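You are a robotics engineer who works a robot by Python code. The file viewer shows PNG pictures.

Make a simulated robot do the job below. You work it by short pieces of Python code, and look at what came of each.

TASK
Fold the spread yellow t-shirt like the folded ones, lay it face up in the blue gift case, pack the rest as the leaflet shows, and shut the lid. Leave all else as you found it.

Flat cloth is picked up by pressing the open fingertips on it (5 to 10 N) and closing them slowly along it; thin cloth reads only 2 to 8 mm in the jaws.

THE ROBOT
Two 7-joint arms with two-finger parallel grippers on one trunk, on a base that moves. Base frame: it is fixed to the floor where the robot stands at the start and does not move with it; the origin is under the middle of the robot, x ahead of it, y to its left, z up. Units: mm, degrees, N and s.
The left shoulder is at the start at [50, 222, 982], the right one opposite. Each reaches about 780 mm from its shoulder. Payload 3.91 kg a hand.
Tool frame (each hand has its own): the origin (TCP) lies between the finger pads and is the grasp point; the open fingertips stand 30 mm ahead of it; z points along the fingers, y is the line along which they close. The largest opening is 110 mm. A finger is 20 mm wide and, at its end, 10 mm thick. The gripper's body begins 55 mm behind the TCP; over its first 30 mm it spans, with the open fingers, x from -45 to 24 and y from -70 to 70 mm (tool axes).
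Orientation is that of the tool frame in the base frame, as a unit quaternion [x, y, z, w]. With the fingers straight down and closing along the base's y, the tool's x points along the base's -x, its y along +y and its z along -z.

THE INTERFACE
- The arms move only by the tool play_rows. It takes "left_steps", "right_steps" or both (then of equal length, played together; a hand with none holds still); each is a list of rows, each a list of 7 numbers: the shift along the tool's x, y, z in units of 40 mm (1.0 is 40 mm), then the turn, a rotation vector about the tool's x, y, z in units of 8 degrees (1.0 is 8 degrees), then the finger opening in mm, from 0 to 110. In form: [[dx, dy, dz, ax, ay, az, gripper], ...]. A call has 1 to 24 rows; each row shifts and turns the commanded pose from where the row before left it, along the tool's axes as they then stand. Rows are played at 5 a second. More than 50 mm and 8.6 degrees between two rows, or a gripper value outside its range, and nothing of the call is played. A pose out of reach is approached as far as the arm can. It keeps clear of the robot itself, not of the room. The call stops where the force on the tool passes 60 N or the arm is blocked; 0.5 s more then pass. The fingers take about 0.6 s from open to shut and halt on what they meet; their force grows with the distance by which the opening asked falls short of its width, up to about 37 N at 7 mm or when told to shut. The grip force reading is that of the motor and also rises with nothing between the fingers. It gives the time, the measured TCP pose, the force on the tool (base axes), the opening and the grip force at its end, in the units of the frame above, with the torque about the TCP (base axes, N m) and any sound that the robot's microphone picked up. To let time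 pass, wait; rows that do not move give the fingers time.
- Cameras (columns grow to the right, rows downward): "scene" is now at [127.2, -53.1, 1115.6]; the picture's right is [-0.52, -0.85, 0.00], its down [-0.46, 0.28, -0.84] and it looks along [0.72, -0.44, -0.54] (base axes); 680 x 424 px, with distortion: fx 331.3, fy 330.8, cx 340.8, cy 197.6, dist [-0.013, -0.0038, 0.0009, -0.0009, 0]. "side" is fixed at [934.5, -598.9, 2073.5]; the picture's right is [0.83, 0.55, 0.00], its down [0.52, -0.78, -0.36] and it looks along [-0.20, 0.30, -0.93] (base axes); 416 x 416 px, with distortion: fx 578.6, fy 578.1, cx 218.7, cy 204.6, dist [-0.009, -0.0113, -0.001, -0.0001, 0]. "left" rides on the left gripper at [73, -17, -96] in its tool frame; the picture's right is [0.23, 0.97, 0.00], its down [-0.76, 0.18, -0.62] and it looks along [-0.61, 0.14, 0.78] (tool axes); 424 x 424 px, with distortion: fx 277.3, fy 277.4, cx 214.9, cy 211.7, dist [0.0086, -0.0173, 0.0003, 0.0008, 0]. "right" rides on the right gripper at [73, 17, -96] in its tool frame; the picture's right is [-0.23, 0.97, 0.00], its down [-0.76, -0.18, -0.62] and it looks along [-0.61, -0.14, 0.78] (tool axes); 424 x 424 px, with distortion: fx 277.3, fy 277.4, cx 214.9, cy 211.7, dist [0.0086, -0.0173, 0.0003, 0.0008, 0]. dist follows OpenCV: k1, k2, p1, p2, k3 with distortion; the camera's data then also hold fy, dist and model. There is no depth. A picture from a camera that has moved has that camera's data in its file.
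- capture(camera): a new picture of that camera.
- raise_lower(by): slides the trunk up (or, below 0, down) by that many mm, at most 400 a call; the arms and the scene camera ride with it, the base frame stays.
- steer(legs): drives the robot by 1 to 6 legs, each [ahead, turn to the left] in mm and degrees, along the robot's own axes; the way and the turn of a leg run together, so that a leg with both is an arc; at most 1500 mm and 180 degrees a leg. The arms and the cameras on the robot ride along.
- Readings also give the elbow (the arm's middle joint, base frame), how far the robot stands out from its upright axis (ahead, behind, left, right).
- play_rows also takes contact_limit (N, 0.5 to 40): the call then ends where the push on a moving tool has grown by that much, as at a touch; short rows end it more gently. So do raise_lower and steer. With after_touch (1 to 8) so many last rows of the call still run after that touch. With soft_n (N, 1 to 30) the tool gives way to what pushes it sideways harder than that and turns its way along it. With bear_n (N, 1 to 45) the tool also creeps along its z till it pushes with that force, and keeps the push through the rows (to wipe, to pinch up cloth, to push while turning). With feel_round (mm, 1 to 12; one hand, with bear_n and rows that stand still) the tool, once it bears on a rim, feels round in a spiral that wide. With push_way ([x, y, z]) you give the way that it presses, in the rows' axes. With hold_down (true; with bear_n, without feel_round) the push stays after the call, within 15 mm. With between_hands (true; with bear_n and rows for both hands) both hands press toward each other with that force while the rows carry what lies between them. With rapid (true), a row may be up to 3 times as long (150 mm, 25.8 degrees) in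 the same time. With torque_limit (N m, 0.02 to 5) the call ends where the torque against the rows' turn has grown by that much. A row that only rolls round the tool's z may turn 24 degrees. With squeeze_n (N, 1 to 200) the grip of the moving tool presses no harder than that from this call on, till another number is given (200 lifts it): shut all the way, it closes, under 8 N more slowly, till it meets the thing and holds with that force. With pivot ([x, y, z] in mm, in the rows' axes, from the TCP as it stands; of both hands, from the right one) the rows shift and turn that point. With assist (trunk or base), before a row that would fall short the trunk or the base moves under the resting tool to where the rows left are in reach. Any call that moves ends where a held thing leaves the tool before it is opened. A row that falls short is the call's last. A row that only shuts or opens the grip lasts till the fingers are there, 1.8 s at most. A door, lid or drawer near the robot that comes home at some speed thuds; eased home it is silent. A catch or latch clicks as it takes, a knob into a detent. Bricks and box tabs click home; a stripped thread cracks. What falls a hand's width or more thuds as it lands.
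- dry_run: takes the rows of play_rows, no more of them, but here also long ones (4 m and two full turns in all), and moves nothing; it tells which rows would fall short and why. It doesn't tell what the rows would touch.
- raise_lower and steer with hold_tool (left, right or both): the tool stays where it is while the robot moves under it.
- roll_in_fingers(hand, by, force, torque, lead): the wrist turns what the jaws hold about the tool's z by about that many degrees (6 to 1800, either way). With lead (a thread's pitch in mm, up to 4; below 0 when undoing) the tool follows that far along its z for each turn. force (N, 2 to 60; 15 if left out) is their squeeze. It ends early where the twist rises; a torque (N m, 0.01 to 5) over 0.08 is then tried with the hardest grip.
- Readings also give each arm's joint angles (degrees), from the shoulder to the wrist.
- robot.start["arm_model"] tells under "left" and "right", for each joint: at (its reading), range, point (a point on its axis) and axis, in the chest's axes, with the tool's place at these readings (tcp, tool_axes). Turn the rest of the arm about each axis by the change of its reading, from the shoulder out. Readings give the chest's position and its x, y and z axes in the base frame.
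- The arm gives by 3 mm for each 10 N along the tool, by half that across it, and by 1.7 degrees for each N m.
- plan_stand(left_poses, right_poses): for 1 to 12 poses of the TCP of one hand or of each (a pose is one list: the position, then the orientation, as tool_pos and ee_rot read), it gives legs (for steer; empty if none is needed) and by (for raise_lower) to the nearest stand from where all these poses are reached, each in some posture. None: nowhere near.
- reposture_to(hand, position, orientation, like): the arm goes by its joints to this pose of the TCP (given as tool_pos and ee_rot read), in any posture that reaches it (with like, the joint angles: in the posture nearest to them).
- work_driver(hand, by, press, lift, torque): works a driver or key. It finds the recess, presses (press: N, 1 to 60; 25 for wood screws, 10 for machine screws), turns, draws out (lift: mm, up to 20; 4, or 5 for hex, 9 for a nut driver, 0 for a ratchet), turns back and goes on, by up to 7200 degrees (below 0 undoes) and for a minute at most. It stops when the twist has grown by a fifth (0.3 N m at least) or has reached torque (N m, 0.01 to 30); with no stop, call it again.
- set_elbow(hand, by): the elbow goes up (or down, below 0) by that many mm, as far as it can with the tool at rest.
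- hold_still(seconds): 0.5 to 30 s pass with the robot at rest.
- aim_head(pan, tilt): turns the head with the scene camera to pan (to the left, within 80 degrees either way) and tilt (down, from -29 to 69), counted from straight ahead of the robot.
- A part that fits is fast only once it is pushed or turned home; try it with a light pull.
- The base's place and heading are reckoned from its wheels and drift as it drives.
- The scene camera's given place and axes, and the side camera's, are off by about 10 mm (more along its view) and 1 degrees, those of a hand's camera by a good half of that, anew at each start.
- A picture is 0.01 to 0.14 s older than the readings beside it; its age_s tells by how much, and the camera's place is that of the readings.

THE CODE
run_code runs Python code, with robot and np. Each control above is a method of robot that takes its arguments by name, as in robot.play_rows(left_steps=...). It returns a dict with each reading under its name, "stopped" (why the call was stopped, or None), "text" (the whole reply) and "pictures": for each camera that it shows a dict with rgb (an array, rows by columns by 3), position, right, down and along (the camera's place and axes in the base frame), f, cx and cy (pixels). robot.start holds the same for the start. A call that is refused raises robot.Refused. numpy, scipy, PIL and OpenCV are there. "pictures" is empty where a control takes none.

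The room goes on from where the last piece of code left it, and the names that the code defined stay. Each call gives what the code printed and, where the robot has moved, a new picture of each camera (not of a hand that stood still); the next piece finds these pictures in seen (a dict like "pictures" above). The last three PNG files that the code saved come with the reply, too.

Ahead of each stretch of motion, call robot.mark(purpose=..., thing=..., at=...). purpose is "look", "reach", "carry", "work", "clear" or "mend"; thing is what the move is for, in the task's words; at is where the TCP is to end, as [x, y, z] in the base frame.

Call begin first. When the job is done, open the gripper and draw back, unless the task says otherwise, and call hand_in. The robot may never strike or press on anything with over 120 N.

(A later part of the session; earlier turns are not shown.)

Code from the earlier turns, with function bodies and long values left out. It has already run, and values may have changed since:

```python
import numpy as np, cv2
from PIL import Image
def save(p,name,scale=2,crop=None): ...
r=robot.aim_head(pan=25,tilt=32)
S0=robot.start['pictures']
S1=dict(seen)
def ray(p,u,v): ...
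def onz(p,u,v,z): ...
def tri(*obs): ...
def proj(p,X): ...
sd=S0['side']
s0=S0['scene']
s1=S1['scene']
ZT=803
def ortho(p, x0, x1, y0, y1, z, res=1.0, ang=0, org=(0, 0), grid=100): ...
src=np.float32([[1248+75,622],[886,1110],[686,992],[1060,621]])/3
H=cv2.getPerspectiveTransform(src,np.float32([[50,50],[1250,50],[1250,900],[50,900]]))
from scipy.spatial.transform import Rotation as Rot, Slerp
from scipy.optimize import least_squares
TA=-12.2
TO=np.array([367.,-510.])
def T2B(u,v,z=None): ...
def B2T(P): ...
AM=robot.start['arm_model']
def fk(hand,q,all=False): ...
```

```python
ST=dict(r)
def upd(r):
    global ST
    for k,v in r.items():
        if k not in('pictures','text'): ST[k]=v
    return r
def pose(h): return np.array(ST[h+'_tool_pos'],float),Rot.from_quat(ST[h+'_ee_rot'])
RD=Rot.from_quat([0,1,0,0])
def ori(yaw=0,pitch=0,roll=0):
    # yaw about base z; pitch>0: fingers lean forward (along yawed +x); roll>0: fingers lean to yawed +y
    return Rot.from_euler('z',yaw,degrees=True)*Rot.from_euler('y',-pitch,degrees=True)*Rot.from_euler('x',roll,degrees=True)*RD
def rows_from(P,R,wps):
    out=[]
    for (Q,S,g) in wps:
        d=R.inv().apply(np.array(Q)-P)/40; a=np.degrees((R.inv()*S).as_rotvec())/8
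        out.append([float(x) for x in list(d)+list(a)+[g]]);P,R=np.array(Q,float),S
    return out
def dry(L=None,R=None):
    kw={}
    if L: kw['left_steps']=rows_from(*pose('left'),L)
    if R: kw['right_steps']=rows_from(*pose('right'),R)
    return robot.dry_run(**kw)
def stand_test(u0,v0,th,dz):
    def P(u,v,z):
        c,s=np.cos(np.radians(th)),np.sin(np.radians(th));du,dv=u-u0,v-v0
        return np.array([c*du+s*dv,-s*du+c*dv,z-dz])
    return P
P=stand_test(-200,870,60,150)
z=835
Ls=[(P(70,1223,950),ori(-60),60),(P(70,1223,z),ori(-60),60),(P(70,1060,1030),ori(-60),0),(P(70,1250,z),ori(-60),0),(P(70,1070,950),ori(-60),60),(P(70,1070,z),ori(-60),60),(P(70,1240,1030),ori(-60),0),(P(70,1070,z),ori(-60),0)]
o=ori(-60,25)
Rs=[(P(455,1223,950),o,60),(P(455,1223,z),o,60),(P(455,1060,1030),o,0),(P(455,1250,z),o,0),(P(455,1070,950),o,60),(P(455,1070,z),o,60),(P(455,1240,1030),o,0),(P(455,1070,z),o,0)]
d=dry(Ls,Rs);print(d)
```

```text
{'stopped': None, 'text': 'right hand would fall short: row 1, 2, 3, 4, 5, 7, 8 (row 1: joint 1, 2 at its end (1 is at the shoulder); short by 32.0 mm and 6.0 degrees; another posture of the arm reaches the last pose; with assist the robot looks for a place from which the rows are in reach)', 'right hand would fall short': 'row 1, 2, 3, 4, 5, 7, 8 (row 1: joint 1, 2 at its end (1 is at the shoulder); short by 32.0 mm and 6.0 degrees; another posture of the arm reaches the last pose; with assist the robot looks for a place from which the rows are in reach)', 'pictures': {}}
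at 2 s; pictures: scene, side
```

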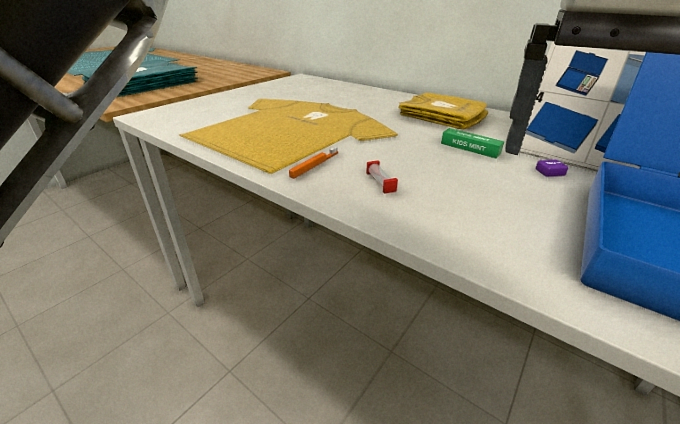

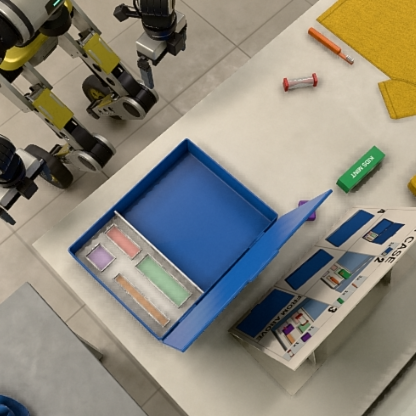

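```python
def rodr(a,th):
    K=np.array([[0,-a[2],a[1]],[a[2],0,-a[0]],[-a[1],a[0],0]]);return np.eye(3)+np.sin(th)*K+(1-np.cos(th))*K@K
MM={h:dict(ax=[np.array(a)/np.linalg.norm(a) for a in AM[h]['axis']],pt=[np.array(p) for p in AM[h]['point']],at=np.array(AM[h]['at']),rg=np.array(AM[h]['range']),tcp=np.array(AM[h]['tcp']),R=Rot.from_matrix(np.array(AM[h]['tool_axes']).T).as_matrix()) for h in('left','right')}
def fkj(h,q):
    m=MM[h];R=np.eye(3);t=np.zeros(3);pts=[];axs=[]
    for i in range(7):
        a=m['ax'][i];p=m['pt'][i];pts.append(R@p+t);axs.append(R@a)
        Ri=rodr(a,np.radians(q[i]-m['at'][i]));t=R@(p-Ri@p)+t;R=R@Ri
    P=R@m['tcp']+t;RR=R@m['R']
    J=np.array([np.r_[np.cross(axs[i],P-pts[i]),200*axs[i]] for i in range(7)]).T
    return P,RR,pts,J
def ik(h,P,R,q0,it=80,null=0.0):
    q=np.array(q0,float);rg=MM[h]['rg'];Rm=R.as_matrix()
    for k in range(it):
        p,RR,pts,J=fkj(h,q)
        e=np.r_[P-p,200*Rot.from_matrix(Rm@RR.T).as_rotvec()]
        if np.linalg.norm(e)<0.2 and (null==0 or k>25):break
        Ji=J.T@np.linalg.inv(J@J.T+100*np.eye(6))
        dq=np.degrees(Ji@e)
        if null:
            mid=rg.mean(1);hw=(rg[:,1]-rg[:,0])/2
            g=-((q-mid)/hw)**5*20*null
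            dq+=(np.eye(7)-np.linalg.pinv(J)@J)@g
        dq*=min(1,15/max(1e-6,np.abs(dq).max()))
        q=np.clip(q+dq,rg[:,0],rg[:,1])
    p,RR,pts,J=fkj(h,q)
    return q,np.linalg.norm(np.r_[P-p,200*Rot.from_matrix(Rm@RR.T).as_rotvec()]),pts
def segd(a,b,c,d):
    s=np.linspace(0,1,15)[:,None];A=a+(b-a)*s;B=c+(d-c)*s
    return np.linalg.norm(A[:,None]-B[None],axis=2).min()
def armd(pl,Pl,pr,Pr):
    L=[pl[1],pl[3],pl[5],Pl];R=[pr[1],pr[3],pr[5],Pr]
    return min(segd(L[i],L[i+1],R[j],R[j+1]) for i in range(3) for j in range(3))
def study(Ls,Rs,ql=(90,20,-80,70,-20,70,-90),qr=(90,20,80,70,20,70,90)):
    for (a,ra),(b,rb) in zip(Ls,Rs):
        ql,el,pl=ik('left',a,ra,ql,null=1);qr,er,pr=ik('right',b,rb,qr,null=1)
        print('L',a.round(),ql.round(),round(el),pl[3].round(),'| R',b.round(),qr.round(),round(er),pr[3].round(),'gap',round(armd(pl,a,pr,b)))
np.set_printoptions(precision=1,suppress=True,linewidth=250)
for ch in (1150,):
    P=stand_test(-210,1135,0,ch);o=ori(0,25);n=ori(0,0)
    print('straight: left fold')
    study([(P(455,1223,835),o),(P(455,1050,1030),o)],[(P(70,1223,835),n),(P(70,1050,1030),n)])
    print('straight: right fold')
    study([(P(70,1050,835),n),(P(70,1223,1030),n)],[(P(455,1050,835),o),(P(455,1223,1030),o)])
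    for (u0,v0,th) in[(-200,870,60),(-200,950,45),(-210,1020,30)]:
        print(u0,v0,th)
        P=stand_test(u0,v0,th,ch);o=ori(-th,25);n=ori(-th,0)
        study([(P(70,1223,835),n),(P(70,1050,1030),n),(P(70,1050,835),n),(P(70,1223,1030),n)],[(P(455,1223,835),o),(P(455,1050,1030),o),(P(455,1050,835),o),(P(455,1223,1030),o)])
```

```text
straight: left fold
L [ 665.   88. -315.] [  78.    4. -100.   36. -105.   54. -140.] 0 [341. 222. -65.] | R [ 280.   88. -315.] [168. -23. 147. 144. 122.  43. 109.] 567 [ 122. -116.  269.] gap 266
L [ 665.  -85. -120.] [  95.  -23.  -92.    2.  -99.   71. -147.] 77 [315.  88.  22.] | R [ 280.  -85. -120.] [170. -23. 147. 144.  69.  65. 142.] 223 [ 115. -116.  271.] gap 225
straight: right fold
L [ 280.  -85. -315.] [  80.   -3. -106.  101. -103.   77.  -73.] 0 [341. 188. -55.] | R [ 665.  -85. -315.] [ 81. -23. 106.  49.  87.  45. 166.] 172 [ 327. -124.  -47.] gap 97
L [ 280.   88. -120.] [113.  35. -96. 132. -71.  83. -85.] 0 [287. 375.  97.] | R [ 665.   88. -120.] [112. -23. 125.  62.  71.  57. 172.] 352 [ 314. -121.   95.] gap 213
-200 870 60
L [ 441.  -57. -315.] [  81.    0. -103.   72.  -95.   75. -166.] 0 [344. 204. -49.] | R [ 633. -391. -315.] [ 73.  -8.  82.  36.  90.  59. 172.] 155 [ 335. -202.  -86.] gap 179
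L [ 291. -144. -120.] [ 108.  -12.  -92.   90.  -72.   85. -140.] 0 [323. 142.  89.] | R [ 483. -477. -120.] [ 94. -20.  85.  91.  91.  71. 167.] 0 [ 336. -141.   22.] gap 11
L [ 291. -144. -315.] [  79.  -13. -104.   86. -100.   78. -138.] 0 [329. 135. -60.] | R [ 483. -477. -315.] [ 90. -13. 118.  85.  96.  38. 163.] 0 [ 344. -171.  -10.] gap 122
L [ 441.  -57. -120.] [ 102.    2.  -93.   76.  -78.   91. -166.] 0 [342. 214.  62.] | R [ 633. -391. -120.] [ 90. -12.  76.  47.  89.  78. 172.] 120 [ 345. -180.    4.] gap 154
-200 950 45
L [ 384.    2. -315.] [  83.   14. -106.   97.  -99.   74. -140.] 0 [341. 275. -41.] | R [ 656. -270. -315.] [ 72. -19.  79.  38.  92.  57. 172.] 137 [ 324. -143.  -86.] gap 159
L [ 262. -120. -120.] [ 112.   -8.  -92.  100.  -70.   81. -119.] 0 [322. 160. 106.] | R [ 534. -392. -120.] [ 93. -23.  84.  90.  95.  73. 163.] 59 [ 331. -124.   15.] gap 27
L [ 262. -120. -315.] [  79.  -10. -106.   96. -102.   78. -116.] 0 [333. 152. -60.] | R [ 534. -392. -315.] [ 93. -21. 122.  83.  94.  35. 158.] 0 [ 334. -131.    2.] gap 131
L [ 384.    2. -120.] [ 106.   16.  -95.  100.  -75.   87. -142.] 0 [330. 286.  80.] | R [ 656. -270. -120.] [ 89. -23.  74.  48.  92.  78. 172.] 103 [ 332. -124.    1.] gap 136
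-210 1020 30
L [ 344.   36. -315.] [  82.   21. -106.  110. -104.   75. -119.] 0 [331. 313. -44.] | R [ 677. -157. -315.] [ 73. -20.  73.  21.  91.  57. 172.] 152 [ 324. -137.  -80.] gap 175
L [ 257. -114. -120.] [ 113.   -7.  -93.  102.  -69.   80. -104.] 0 [320. 165. 113.] | R [ 591. -307. -120.] [ 80. -23.  63.  81. 109.  85. 165.] 85 [ 328. -122.  -41.] gap 32
L [ 257. -114. -315.] [  79.   -9. -105.   98. -103.   78. -100.] 0 [334. 157. -62.] | R [ 591. -307. -315.] [ 91. -23. 121.  73.  89.  37. 160.] 36 [ 331. -122.   -6.] gap 124
L [ 344.   36. -120.] [ 109.   23.  -96.  113.  -73.   85. -122.] 0 [316. 322.  91.] | R [ 677. -157. -120.] [ 91. -23.  75.  37.  93.  77. 172.] 106 [ 331. -124.    9.] gap 160
at 2 s; pictures: none, as the robot has not moved
```

```python
import itertools
qL=np.array([80,15,-100,70,-90,70,-100.]);pL,RL,ptsL,_=fkj('left',qL)
M=np.diag([1,-1,1.]);best=[]
for s in itertools.product([1,-1],repeat=4):
    q=qL*np.array([1,1,s[0],1,s[1],s[2],s[3]]);p,R,pts,_=fkj('right',q)
    best.append((np.linalg.norm(p-M@pL)+100*np.linalg.norm(R-M@RL@M),s))
print(sorted(best)[:3])
s=sorted(best)[0][1];MIR=np.array([1,1,s[0],1,s[1],s[2],s[3]])
qR=qL*MIR
for ch in (1120,):
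    P=stand_test(-210,1135,0,ch);o=ori(0,25);n=ori(0,0)
    print('straight: left fold')
    study([(P(455,1223,835),o),(P(455,1050,1030),o)],[(P(70,1223,835),n),(P(70,1050,1030),n)],qL,qR)
    for (u0,v0,th) in[(-200,870,60),(-200,950,45),(-210,1020,30)]:
        print(u0,v0,th)
        P=stand_test(u0,v0,th,ch);o=ori(-th,25);n=ori(-th,0)
        study([(P(70,1223,835),n),(P(70,1050,1030),n),(P(70,1050,835),n),(P(70,1223,1030),n)],[(P(455,1223,835),o),(P(455,1050,1030),o),(P(455,1050,835),o),(P(455,1223,1030),o)],qL,qR)
```

```text
[(np.float64(0.10056865750598179), (1, 1, 1, 1)), (np.float64(49.22422505954747), (1, -1, -1, -1)), (np.float64(278.66426846292813), (1, 1, 1, -1))]
straight: left fold
L [ 665.   88. -285.] [  81.    6.  -99.   41. -105.   57. -138.] 0 [344. 234. -48.] | R [ 280.   88. -285.] [  85.   -3. -104.  103.  -98.   78.  -73.] 0 [ 344. -186.  -31.] gap 154
L [665. -85. -90.] [  98.  -23.  -91.    2.  -98.   74. -148.] 76 [314.  88.  37.] | R [280. -85. -90.] [117.  34. -94. 130. -65.  85. -87.] 0 [ 279. -373.  117.] gap 173
-200 870 60
L [ 441.  -57. -285.] [  85.    1. -101.   75.  -92.   78. -166.] 0 [346. 208. -32.] | R [ 633. -391. -285.] [  81.   30.  -99.   40. -110.   69. -102.] 0 [ 315. -353.  -43.] gap 280
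L [ 291. -144.  -90.] [ 112.  -11.  -90.   88.  -68.   87. -141.] 0 [317. 144. 108.] | R [ 483. -477.  -90.] [ 107.   69.  -97.   90. -109.   94. -102.] 0 [ 171. -492.   35.] gap 252
L [ 291. -144. -285.] [  84.  -13. -103.   88.  -96.   79. -137.] 0 [333. 136. -36.] | R [ 483. -477. -285.] [  76.   68.  -93.   88. -121.   72.  -91.] 0 [ 178. -490.  -33.] gap 267
L [441. -57. -90.] [ 105.    2.  -91.   74.  -75.   93. -167.] 0 [338. 211.  78.] | R [ 633. -391.  -90.] [ 103.   31. -101.   44. -103.   87. -109.] 0 [ 308. -361.   54.] gap 283
-200 950 45
L [ 384.    2. -285.] [  87.   15. -104.   99.  -96.   76. -140.] 0 [342. 278. -22.] | R [ 656. -270. -285.] [  82.   19. -100.   42. -110.   68. -104.] 0 [ 334. -303.  -43.] gap 274
L [ 262. -120.  -90.] [ 116.   -8.  -90.   98.  -65.   83. -121.] 0 [314. 163. 126.] | R [ 534. -392.  -90.] [ 107.   57.  -99.   88. -105.   89. -106.] 0 [ 220. -462.   50.] gap 232
L [ 262. -120. -285.] [  84.  -10. -104.   98.  -97.   78. -115.] 0 [338. 151. -33.] | R [ 534. -392. -285.] [  80.   56.  -96.   86. -121.   70.  -97.] 0 [ 228. -459.  -35.] gap 247
L [384.   2. -90.] [ 110.   16.  -93.   99.  -71.   89. -143.] 0 [325. 285.  97.] | R [ 656. -270.  -90.] [ 102.   21. -100.   45. -101.   85. -111.] 0 [ 329. -311.   58.] gap 276
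-210 1020 30
L [ 344.   36. -285.] [  86.   22. -105.  112. -100.   76. -118.] 0 [332. 315. -24.] | R [ 677. -157. -285.] [  81.    3.  -99.   27. -108.   64. -118.] 0 [ 344. -216.  -51.] gap 237
L [ 257. -114.  -90.] [ 117.   -7.  -91.  100.  -64.   82. -106.] 0 [311. 168. 134.] | R [ 591. -307.  -90.] [ 106.   43.  -99.   78. -102.   83. -115.] 0 [ 273. -412.   59.] gap 217
L [ 257. -114. -285.] [  84.   -9. -104.  100.  -98.   78.  -99.] 0 [339. 156. -33.] | R [ 591. -307. -285.] [  82.   42.  -99.   76. -117.   65. -107.] 0 [ 281. -407.  -35.] gap 230
L [344.  36. -90.] [ 113.   23.  -95.  112.  -69.   87. -123.] 0 [309. 322. 109.] | R [ 677. -157.  -90.] [ 100.    5.  -98.   32. -100.   82. -122.] 0 [ 344. -229.   52.] gap 244
at 2 s; pictures: none, as the robot has not moved
```

```python
def ony(p,u,v,y):
    o,d=ray(p,u,v);return o+d*(y-o[1])/d[1]
for n,(u,v,y) in dict(light=(337,15,0),cylfront=(400,190,0),chestfront=(300,105,0),kneeL=(940,600,90),kneeR=(685,925,-90),thighLtop=(560,220,90),thighRtop=(245,555,-90),pelvisR=(70,415,-130),belly=(320,310,0),wheelR=(300,1000,-190)).items():
    print(n,ony(sd,u/6,v/6,y))
a=ortho(s1,-600,1200,-300,1700,0,2.5,grid=200);b=ortho(sd,-600,1200,-300,1700,0,2.5,grid=200)
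Image.fromarray(np.hstack([a,b])).save('a.png')
```

```text
light [ 49.6   0.  904.2]
cylfront [ 46.6   0.  787.2]
chestfront [ -3.    0.  811.2]
kneeL [243.9  90.  493.3]
kneeR [181.5 -90.  343. ]
thighLtop [ 33.9  90.  657.2]
thighRtop [-77.7 -90.  493. ]
pelvisR [ -91.4 -130.   659.5]
belly [-57.8   0.  617.9]
wheelR [-100.9 -190.    85.6]
at 2 s; pictures: a.png
```

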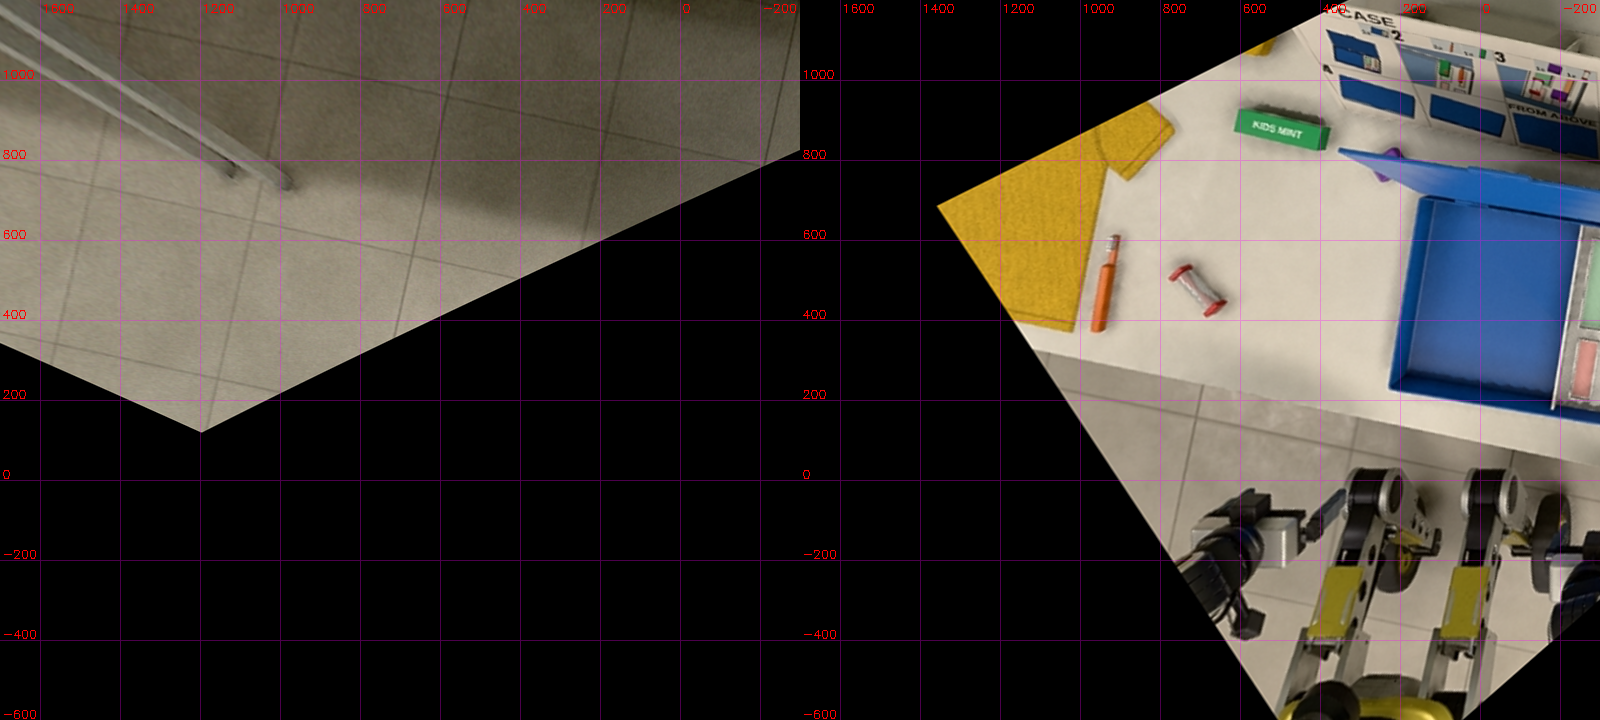

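```python
def arc(s,d,a):
    x,y,h=s;h0=np.radians(h);da=np.radians(a)
    if abs(da)<1e-6: return np.array([x+d*np.cos(h0),y+d*np.sin(h0),h])
    Rr=d/da;return np.array([x+Rr*(np.sin(h0+da)-np.sin(h0)),y-Rr*(np.cos(h0+da)-np.cos(h0)),h+a])
s0_=np.array(ST['robot x, y, heading']);g=np.r_[T2B(-220,960),45+TA]
f=lambda z:np.r_[(arc(arc(s0_,z[0],z[1]),z[2],z[3])-g)*[1,1,10],0.1*(z[0]-120)]
z=least_squares(f,[120,70,500,-35]).x;print(z,g,B2T(arc(s0_,z[0],z[1])))
robot.mark(purpose="reach", thing="spread yellow t-shirt", at=[float(x) for x in T2B(70,1223,950)])
r=upd(robot.raise_lower(by=140));print(r['stopped'],r['chest position'])
r=upd(robot.steer(legs=[[float(z[0]),float(z[1])],[float(z[2]),float(z[3])]]));print(r['text'])
r=upd(robot.aim_head(pan=-28,tilt=46))
```

```text
[120.   79.7 499.9 -46.7] [354.8 474.8  32.8] [-399.6  508.2   79.5]
None [0.1, 0.0, 1122.4]
t: 10.4
left_tool_pos: [717.5, 695.0, 1162.2]
left_ee_rot: [-0.297, 0.955, 0.0, 0.0]
left_force: [0.7, -0.1, 1.5]
left_wrist_torque: [-0.2, 0.04, -0.05]
left_width: 110.1
left_gripper_force: 0.0
left_joint angles: [126.9, 1.2, -100.0, 64.4, -53.0, 98.3, -117.3]
left_elbow: [461.0, 815.0, 1298.0]
right_tool_pos: [880.3, 320.8, 1097.3]
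right_ee_rot: [-0.297, 0.955, -0.001, 0.001]
right_force: [0.5, -0.2, 2.0]
right_wrist_torque: [0.02, -0.1, -0.14]
right_width: 110.1
right_gripper_force: 0.0
right_joint angles: [-4.3, 112.8, 17.0, 99.6, 114.6, -97.4, 15.4]
right_elbow: [683.0, 115.0, 1242.0]
trunk travel left (down, up): [-364.0, 118.0]
robot x, y, heading: [337.7, 480.2, 34.4]
stands out: [480.0, 290.0, 290.0, 560.0]
chest position: [338.9, 478.0, 1122.4]
chest axes: [[0.8245, 0.5659, 0.0003], [-0.5659, 0.8245, -0.0001], [-0.0003, -0.0001, 1.0]]
head pan, tilt: [25.0, 31.9]
at 12 s; pictures: scene, right, left, side
```

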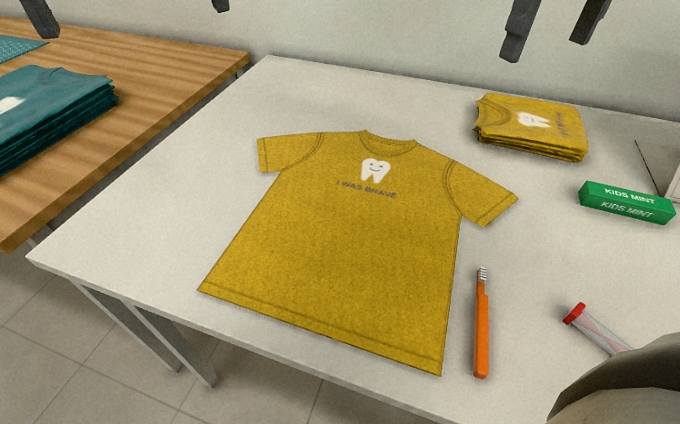

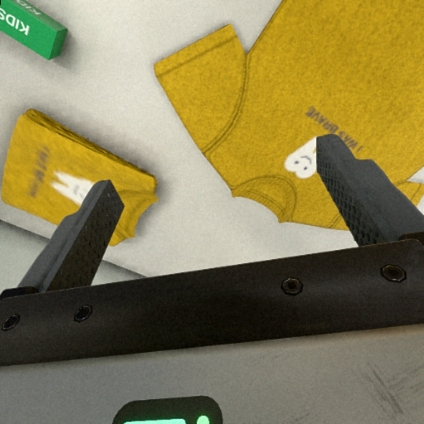

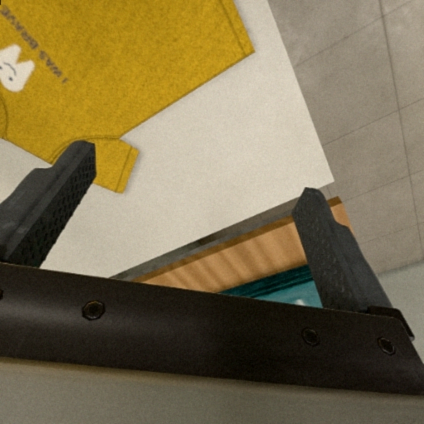

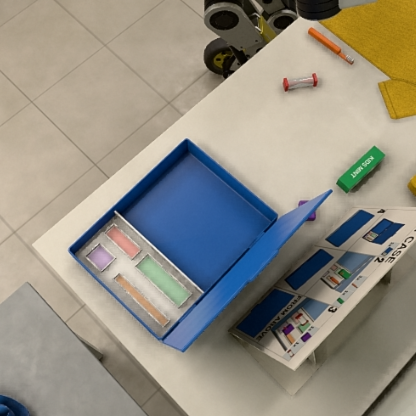

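```python
def cap(c,n=1):
    ims=[];p=None
    for i in range(n):
        p=robot.capture(camera=c)['pictures'][c];ims.append(p['rgb'].astype(float))
    p=dict(p);p['rgb']=np.mean(ims,0).round().astype(np.uint8);return p
S2={c:cap(c,4) for c in('scene','left','right')}
def orthoT(p,u0,u1,v0,v1,z,res=1.0,grid=50): return ortho(p,u0,u1,v0,v1,z,res,TA,TO,grid)
Image.fromarray(orthoT(S2['scene'],-50,850,650,1500,805,0.8)).save('a.png')
save(S2['scene'],'b.png',8,(455,80,605,175))
save(S2['right'],'c.png',6,(0,90,180,270))
```

```text
at 12 s; pictures: a.png, b.png, c.png
```

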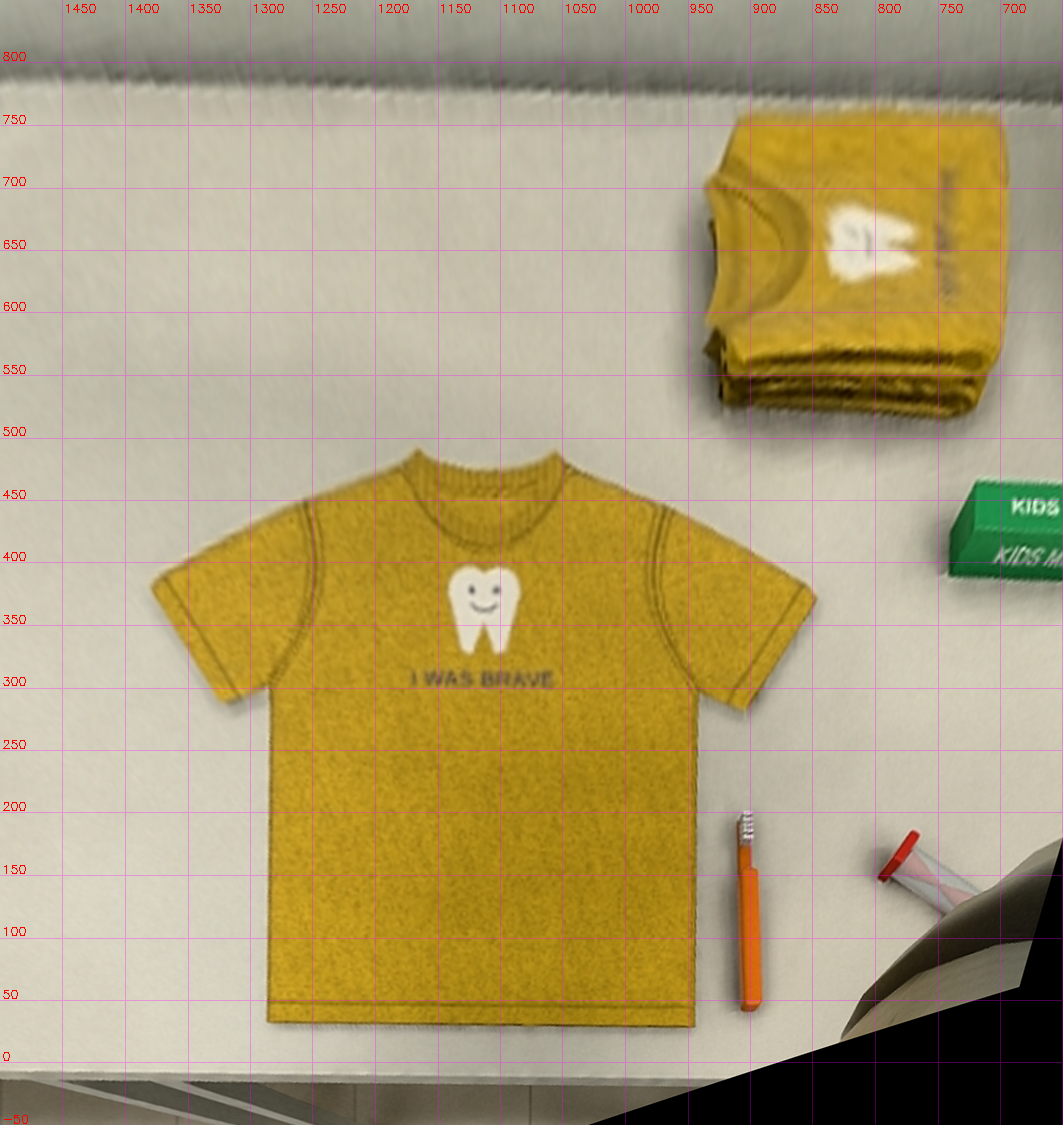

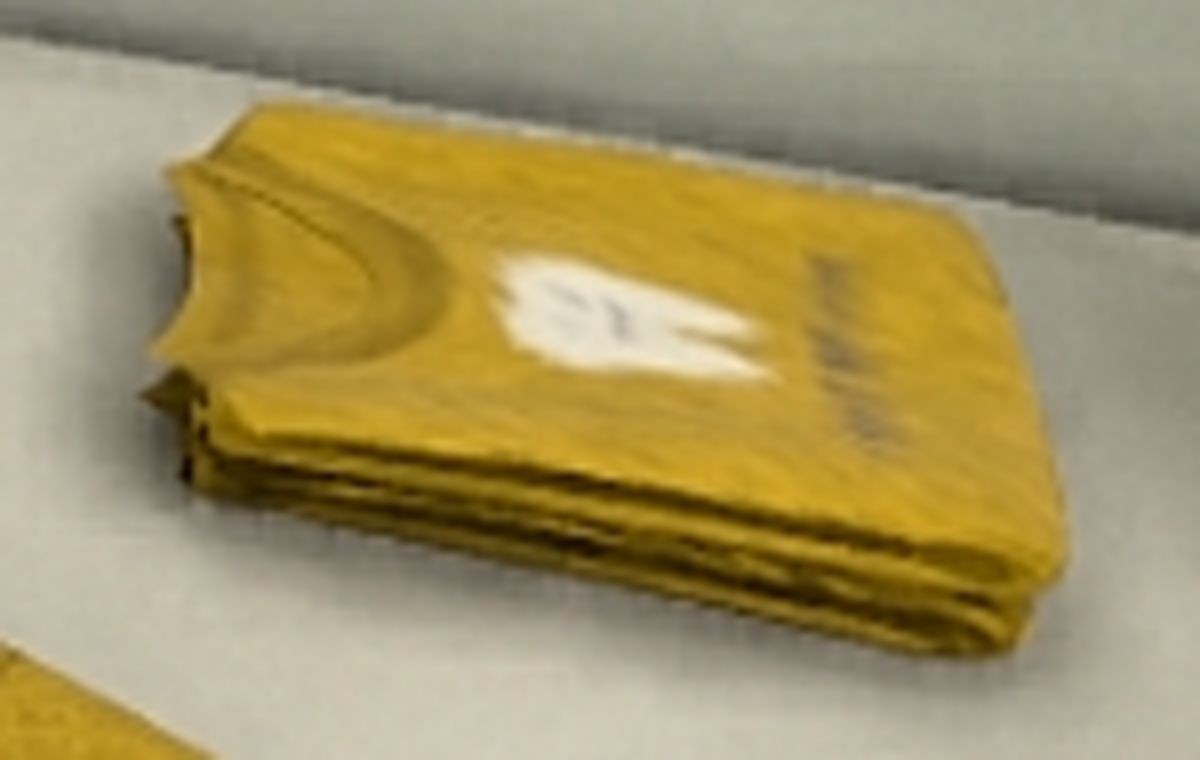

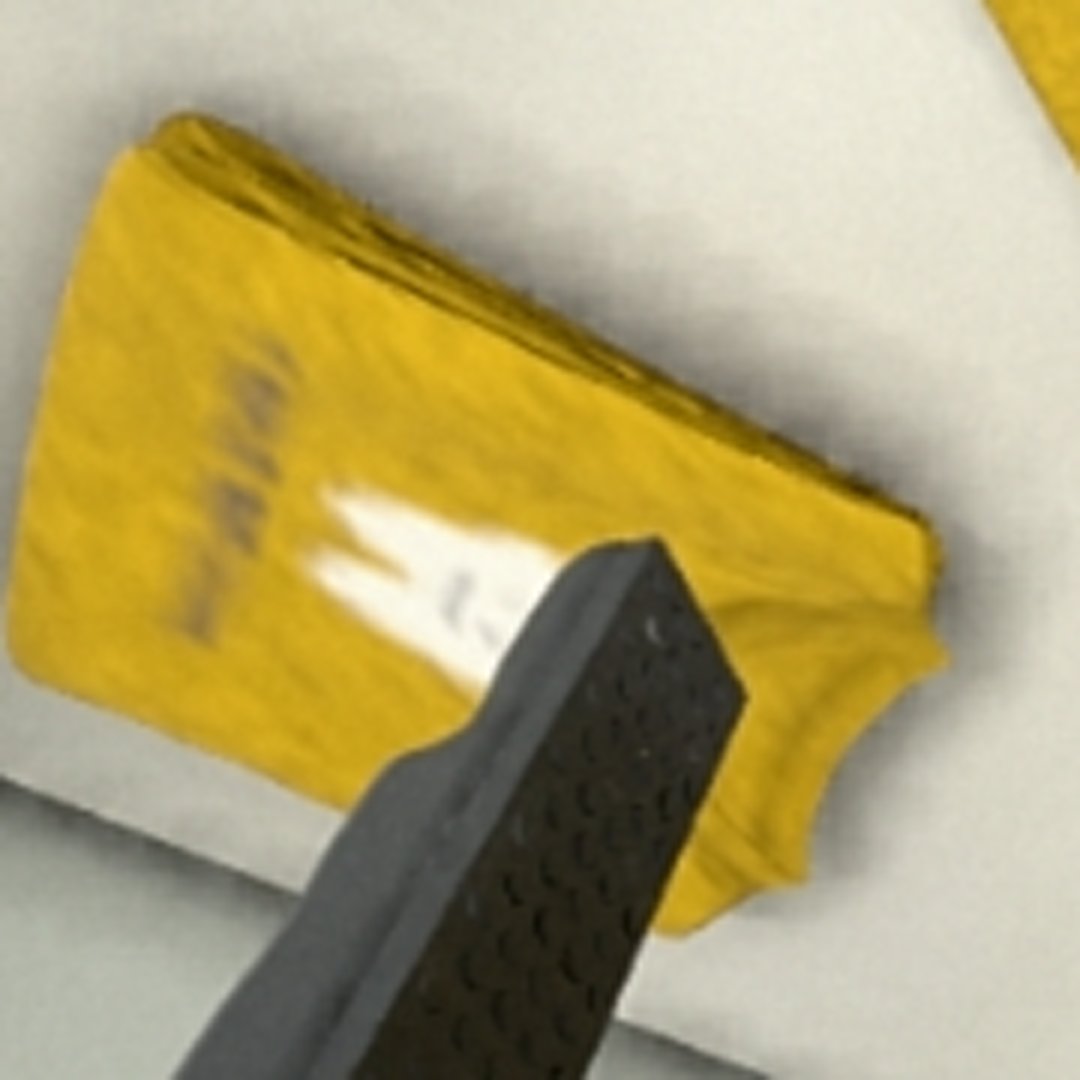

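```python
def gridsave(p,name,scale=3,crop=None,step=20):
    im=p['rgb'];x0,y0,x1,y1=crop if crop else (0,0,im.shape[1],im.shape[0])
    im=cv2.resize(np.ascontiguousarray(im[y0:y1,x0:x1]),None,fx=scale,fy=scale,interpolation=cv2.INTER_CUBIC)
    for x in range(int(np.ceil(x0/step)*step),x1,step):
        X=int((x-x0+0.5)*scale);cv2.line(im,(X,0),(X,8),(255,0,0),1);cv2.putText(im,str(x),(X-10,20),0,0.35,(255,0,0),1)
    for y in range(int(np.ceil(y0/step)*step),y1,step):
        Y=int((y-y0+0.5)*scale);cv2.line(im,(0,Y),(8,Y),(255,0,0),1);cv2.putText(im,str(y),(10,Y+4),0,0.35,(255,0,0),1)
    Image.fromarray(im).save(name)
def px(X,Y,scale,crop=(0,0)): return (X+0.5)/scale-0.5+crop[0],(Y+0.5)/scale-0.5+crop[1]
gridsave(S2['scene'],'a.png',3,(180,80,620,400))
gridsave(S2['right'],'b.png',3,(0,0,424,300))
gridsave(S2['left'],'c.png',3,(0,0,424,300))
```

```text
at 12 s; pictures: a.png, b.png, c.png
```

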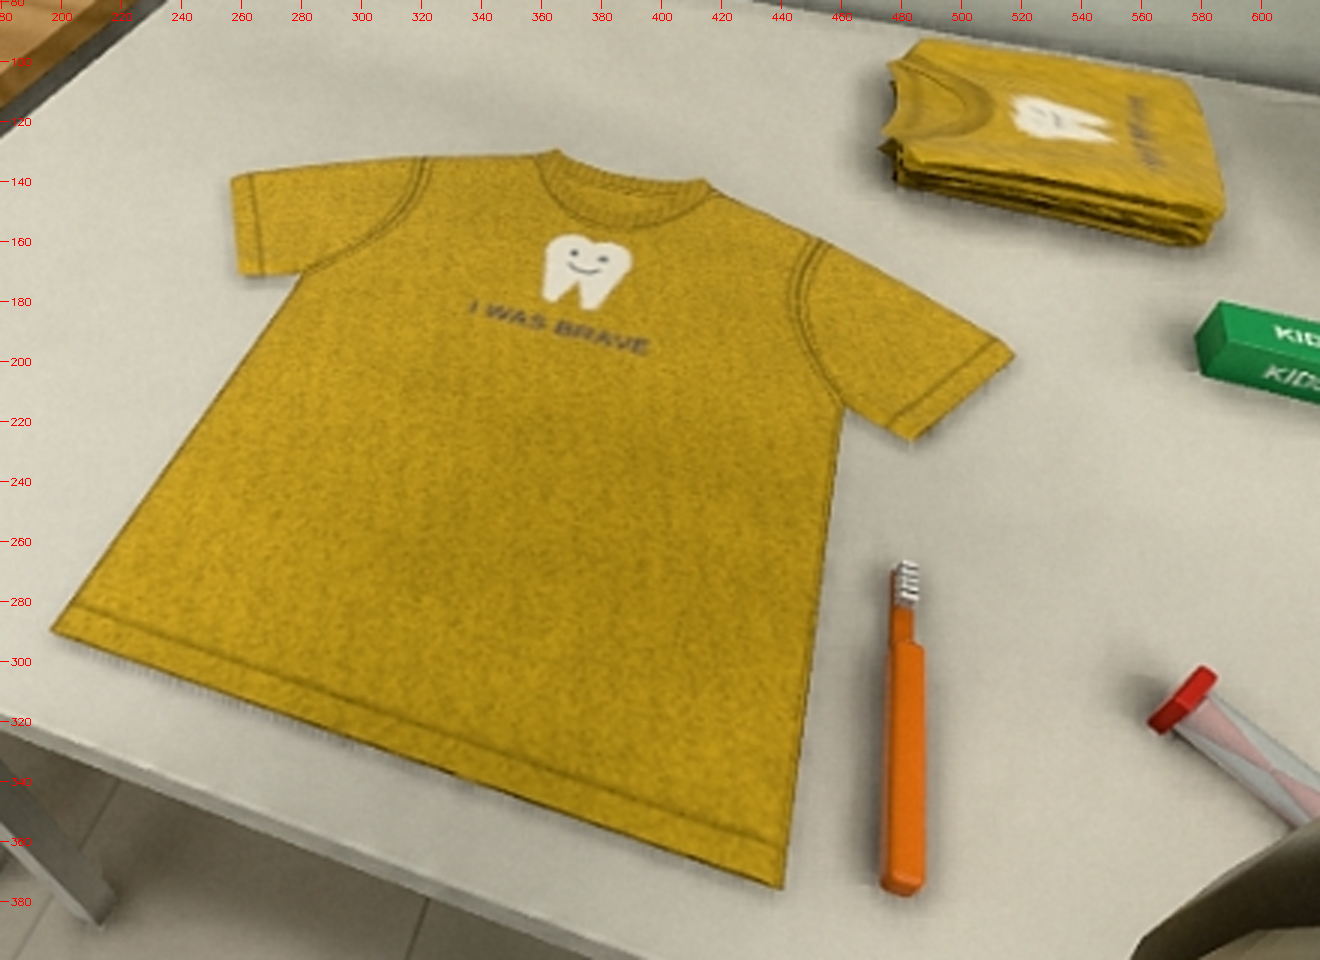

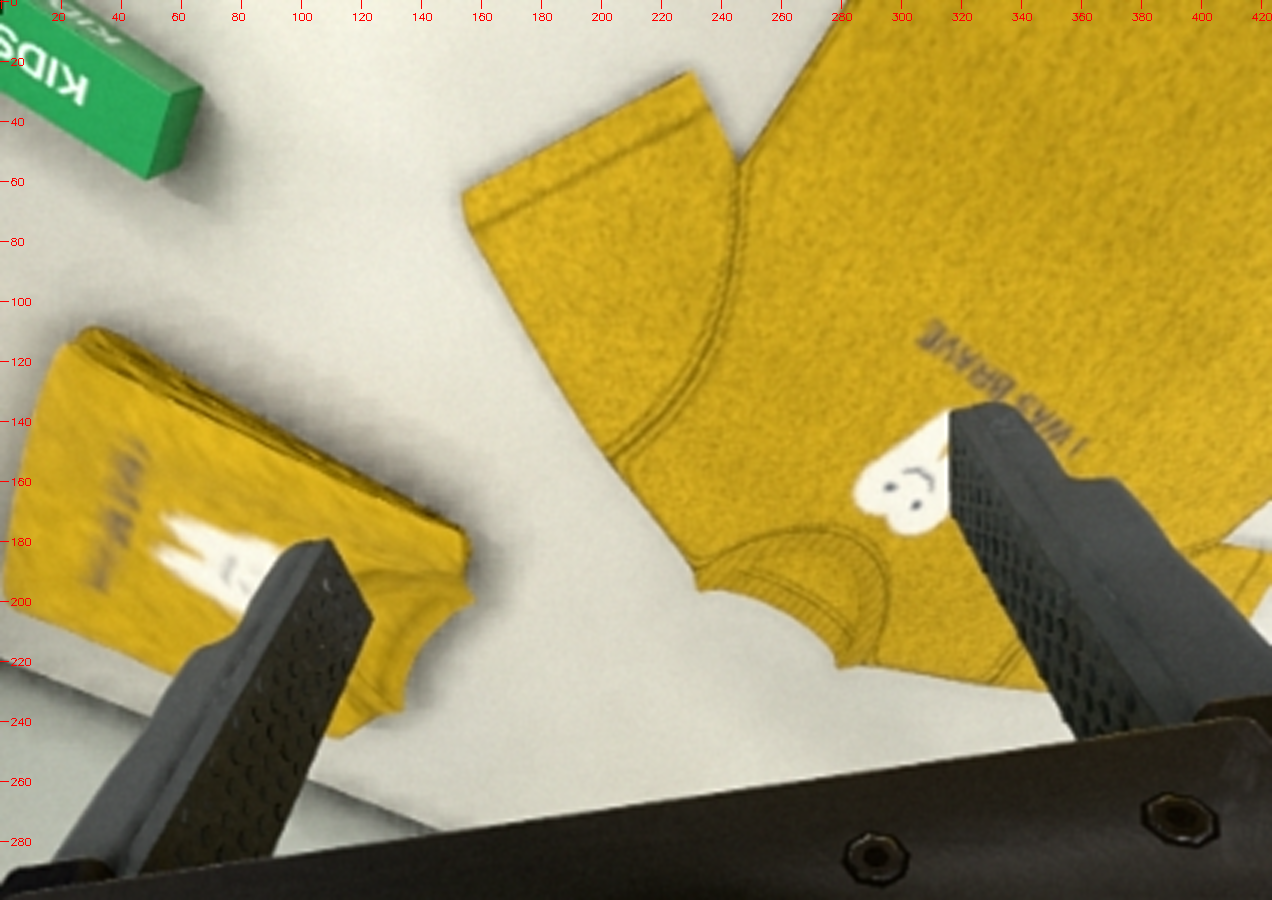

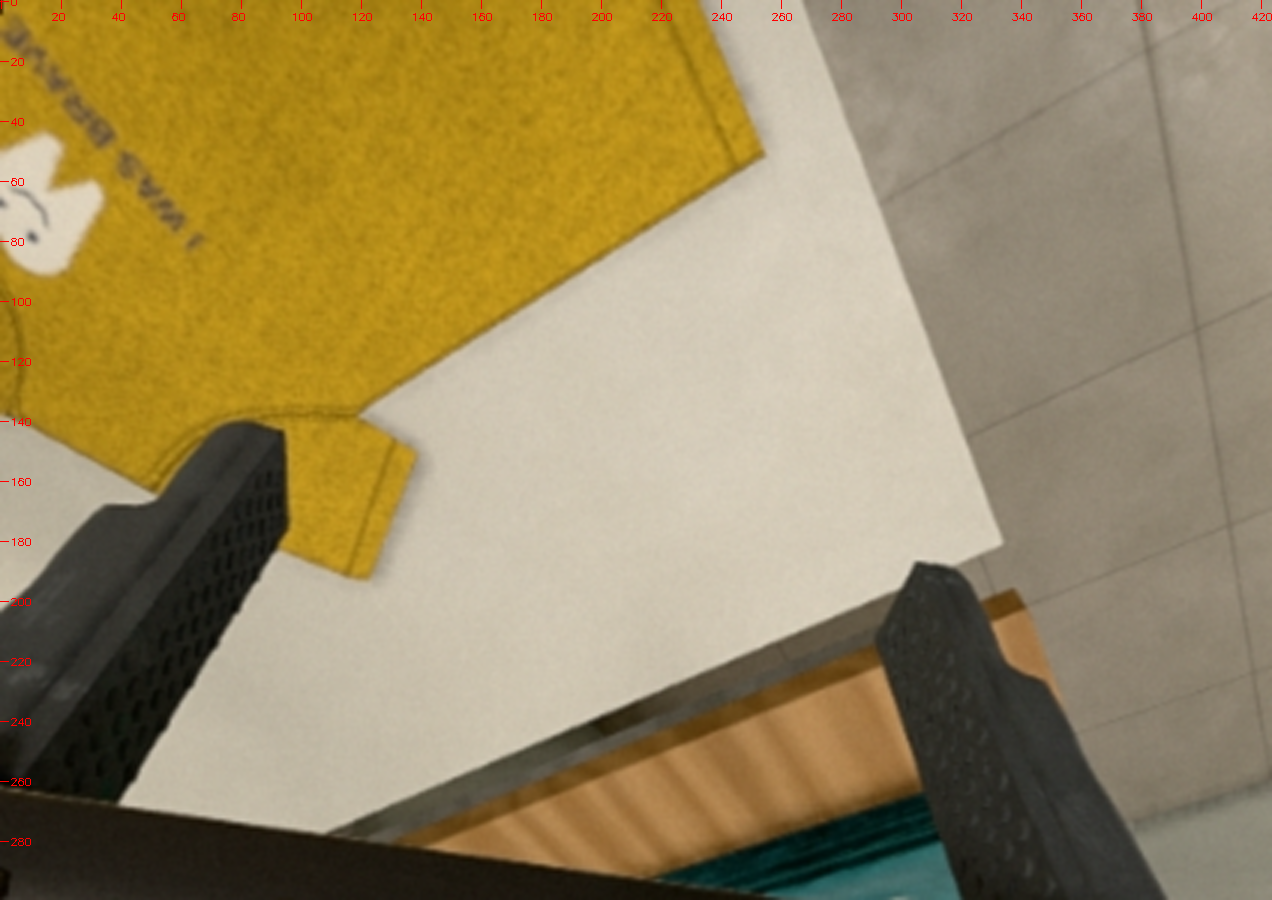

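```python
CAL={c:np.zeros(6) for c in('scene','left','right','side')}
def adj(p,c,x=None):
    x=CAL[c] if x is None else x
    Rm=np.array([p['right'],p['down'],p['along']]).T
    R2=Rm@Rot.from_rotvec(np.radians(x[3:])).as_matrix()
    q=dict(p);q['position']=np.array(p['position'])+Rm@x[:3];q['right'],q['down'],q['along']=R2.T;return q
OBS=[]  # (cam, picture, point name, u, v)
def add(c,p,d,scale,crop=(0,0)):
    for n,(X,Y) in d.items(): OBS.append((c,p,n,*px(X,Y,scale,crop)))
add('scene',S2['scene'],dict(hemL=(51,629),hemR=(783,888),pitL=(302,274),pitR=(845,407),slLb=(240,274),slLt=(231,178),slRb=(912,441),slRt=(1016,355),neckL=(558,149),neckR=(705,179),eyeL=(574,253),eyeR=(603,259),pFL=(1220,302),pNL=(1196,338),sN=(881,130),sF=(888,64),sC=(921,41)),3,(180,80))
add('right',S2['right'],dict(slRb=(692,71),slRt=(462,194),pitR=(740,163),neckR=(698,590),neckL=(838,668),eyeR=(891,487),eyeL=(916,505),pitL=(1222,541),pFL=(147,180),pNL=(170,96),sN=(474,600),sF=(403,711),sC=(341,738)),3)
add('left',S2['left'],dict(hemL=(765,155),pitL=(360,414),slLb=(418,455),slLt=(368,580),eyeL=(33,237)),3)
# fingertip corners, with the cameras put in the tool frame
def toolcam(h,p,P,R):
    q=dict(p);Ri=R.inv()
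    q['position']=Ri.apply(np.array(p['position'])-P)
    for k in('right','down','along'):q[k]=Ri.apply(p[k])
    return q
TC={h:toolcam(h,S2[h],*pose(h)) for h in('left','right')}
for h in TC:
    print(h,TC[h]['position'],(proj(TC[h],[[10,-55,30],[-10,-55,30],[10,55,30],[-10,55,30]])+0.5)*3)
FLAT=['hemL','hemR','pitL','pitR','slLb','slLt','slRb','slRt','neckL','neckR','eyeL','eyeR']
def bundle(obs,flat,known={},zprior=None,verbose=True):
    names=sorted({o[2] for o in obs}-set(known));cams=list(CAL)
    X0=[]
    for n in names:
        ob=[(o[1],o[3],o[4]) for o in obs if o[2]==n]
        X0.append(tri(*ob)[0] if len(ob)>1 else onz(*ob[0],805))
    sig={'scene':[6,6,10,.7,.7,.7],'side':[6,6,10,.7,.7,.7],'left':[3,3,5,.4,.4,.4],'right':[3,3,5,.4,.4,.4]}
    def res(z):
        cal={c:z[6*i:6*i+6] for i,c in enumerate(cams)};zt=z[24];X=dict(zip(names,z[25:].reshape(-1,3)));X.update(known)
        e=[]
        for c,p,n,u,v in obs: e+=list((proj(adj(p,c,cal[c]),X[n])[0]-[u,v])/0.6)
        for c in cams: e+=list(cal[c]/sig[c])
        for n in flat:
            if n in X: e.append((X[n][2]-zt)/0.7)
        if zprior: e.append((zt-zprior[0])/zprior[1])
        return np.array(e)
    s=least_squares(res,np.r_[np.zeros(24),805,np.ravel(X0)],loss='soft_l1')
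    z=s.x;cal={c:z[6*i:6*i+6] for i,c in enumerate(cams)};X=dict(zip(names,z[25:].reshape(-1,3)))
    if verbose:
        print('z',z[24],{c:cal[c].round(2).tolist() for c in cal})
        e=res(z)[:2*len(obs)].reshape(-1,2)*0.6
        print('rms',np.sqrt((e**2).mean()),[(o[0],o[2],x.round(1).tolist()) for o,x in zip(obs,e) if np.linalg.norm(x)>1.2])
    return cal,X,z[24]
cal,X,zs=bundle(OBS,FLAT)
for n in X: print(n,B2T(X[n]))
```

```text
left [ 71.3 -17.  -95.6] [[319.7 391.7]
 [320.9 501.8]
 [967.  529.5]
 [918.2 618.2]]
right [ 72.   17.4 -95.2] [[322.8 535.3]
 [371.6 623.4]
 [968.8 397.2]
 [967.9 506.6]]
z 805.636818323596 {'scene': [-0.08, 2.34, 18.57, -0.12, 0.0, -0.61], 'left': [0.23, -0.01, -0.66, -0.07, 0.02, 0.2], 'right': [-0.12, 0.55, -1.61, -0.03, 0.05, 0.03], 'side': [0.0, -0.0, -0.0, -0.0, -0.0, 0.0]}
rms 1.162460801808169 [('scene', 'pNL', [9.6, 0.3])]
eyeL [ 369.2 1122.4  805.6]
eyeR [ 368.6 1103.7  805.7]
hemL [  35.9 1276.8  805.6]
hemR [ 35.4 948.3 805.6]
neckL [ 477.5 1164.6  805.6]
neckR [ 477.3 1058.1  805.6]
pFL [423.4 753.2 831.3]
pNL [390.  754.2 831.8]
pitL [ 292.3 1277.6  805.6]
pitR [293.7 946.8 805.4]
sC [671.9 927.9 835.1]
sF [631.9 950.5 832.8]
sN [533.9 949.6 833.9]
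slLb [ 279.9 1314.1  805.6]
slLt [ 366.8 1367.9  805.7]
slRb [279.3 911.6 805.8]
slRt [367.3 856.3 805.7]
at 12 s; pictures: none, as the robot has not moved
```

```python
OBS=[o for o in OBS if not(o[0]=='scene' and o[2]=='pNL')]
add('scene',S2['scene'],dict(pNL=(1224,340)),3,(180,80))
KN={'f1':np.array([8.7,-55,30.]),'f2':np.array([-8.7,-55,30.]),'f3':np.array([8.7,55,30.]),'f4':np.array([-8.7,55,30.])}
add('left',TC['left'],dict(f1=(285,432),f2=(289,525),f3=(917,563),f4=(876,635)),3)
add('right',TC['right'],dict(f1=(328,540),f2=(374,619),f3=(949,412),f4=(950,514)),3)
cal,X,zs=bundle(OBS,FLAT,KN)
for n in X: print(n,B2T(X[n]))
CAL.update(cal)
Image.fromarray(np.hstack([orthoT(adj(S2['scene'],'scene'),470,720,680,990,833,0.45),orthoT(adj(S2['right'],'right'),470,720,680,990,833,0.45)])).save('a.png')
```

```text
z 802.9621886633662 {'scene': [0.01, 7.3, 13.09, -0.15, -0.15, -0.83], 'left': [6.8, -5.2, -3.88, -0.3, 0.07, -0.05], 'right': [0.96, 1.0, -4.8, 0.4, 0.11, -0.25], 'side': [0.0, -0.0, -0.0, 0.0, -0.0, 0.0]}
rms 0.4131198812618939 [('right', 'f2', [-1.4, -0.5]), ('right', 'f4', [-0.0, -2.7])]
eyeL [ 364.9 1122.5  803. ]
eyeR [ 364.6 1103.8  803. ]
hemL [  28.6 1276.3  803. ]
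hemR [ 29.8 945.6 803. ]
neckL [ 473.8 1165.3  802.9]
neckR [ 474.4 1058.2  802.9]
pFL [422.7 749.7 828.3]
pNL [389.3 749.9 827.4]
pitL [ 286.8 1278.4  802.9]
pitR [289.9 945.4 802.8]
sC [671.6 928.  832.4]
sF [631.1 950.6 829.9]
sN [532.6 949.3 831.1]
slLb [ 274.1 1315.1  802.9]
slLt [ 361.5 1369.7  803. ]
slRb [275.4 909.7 803.2]
slRt [364.8 854.2 802.9]
at 12 s; pictures: a.png
```

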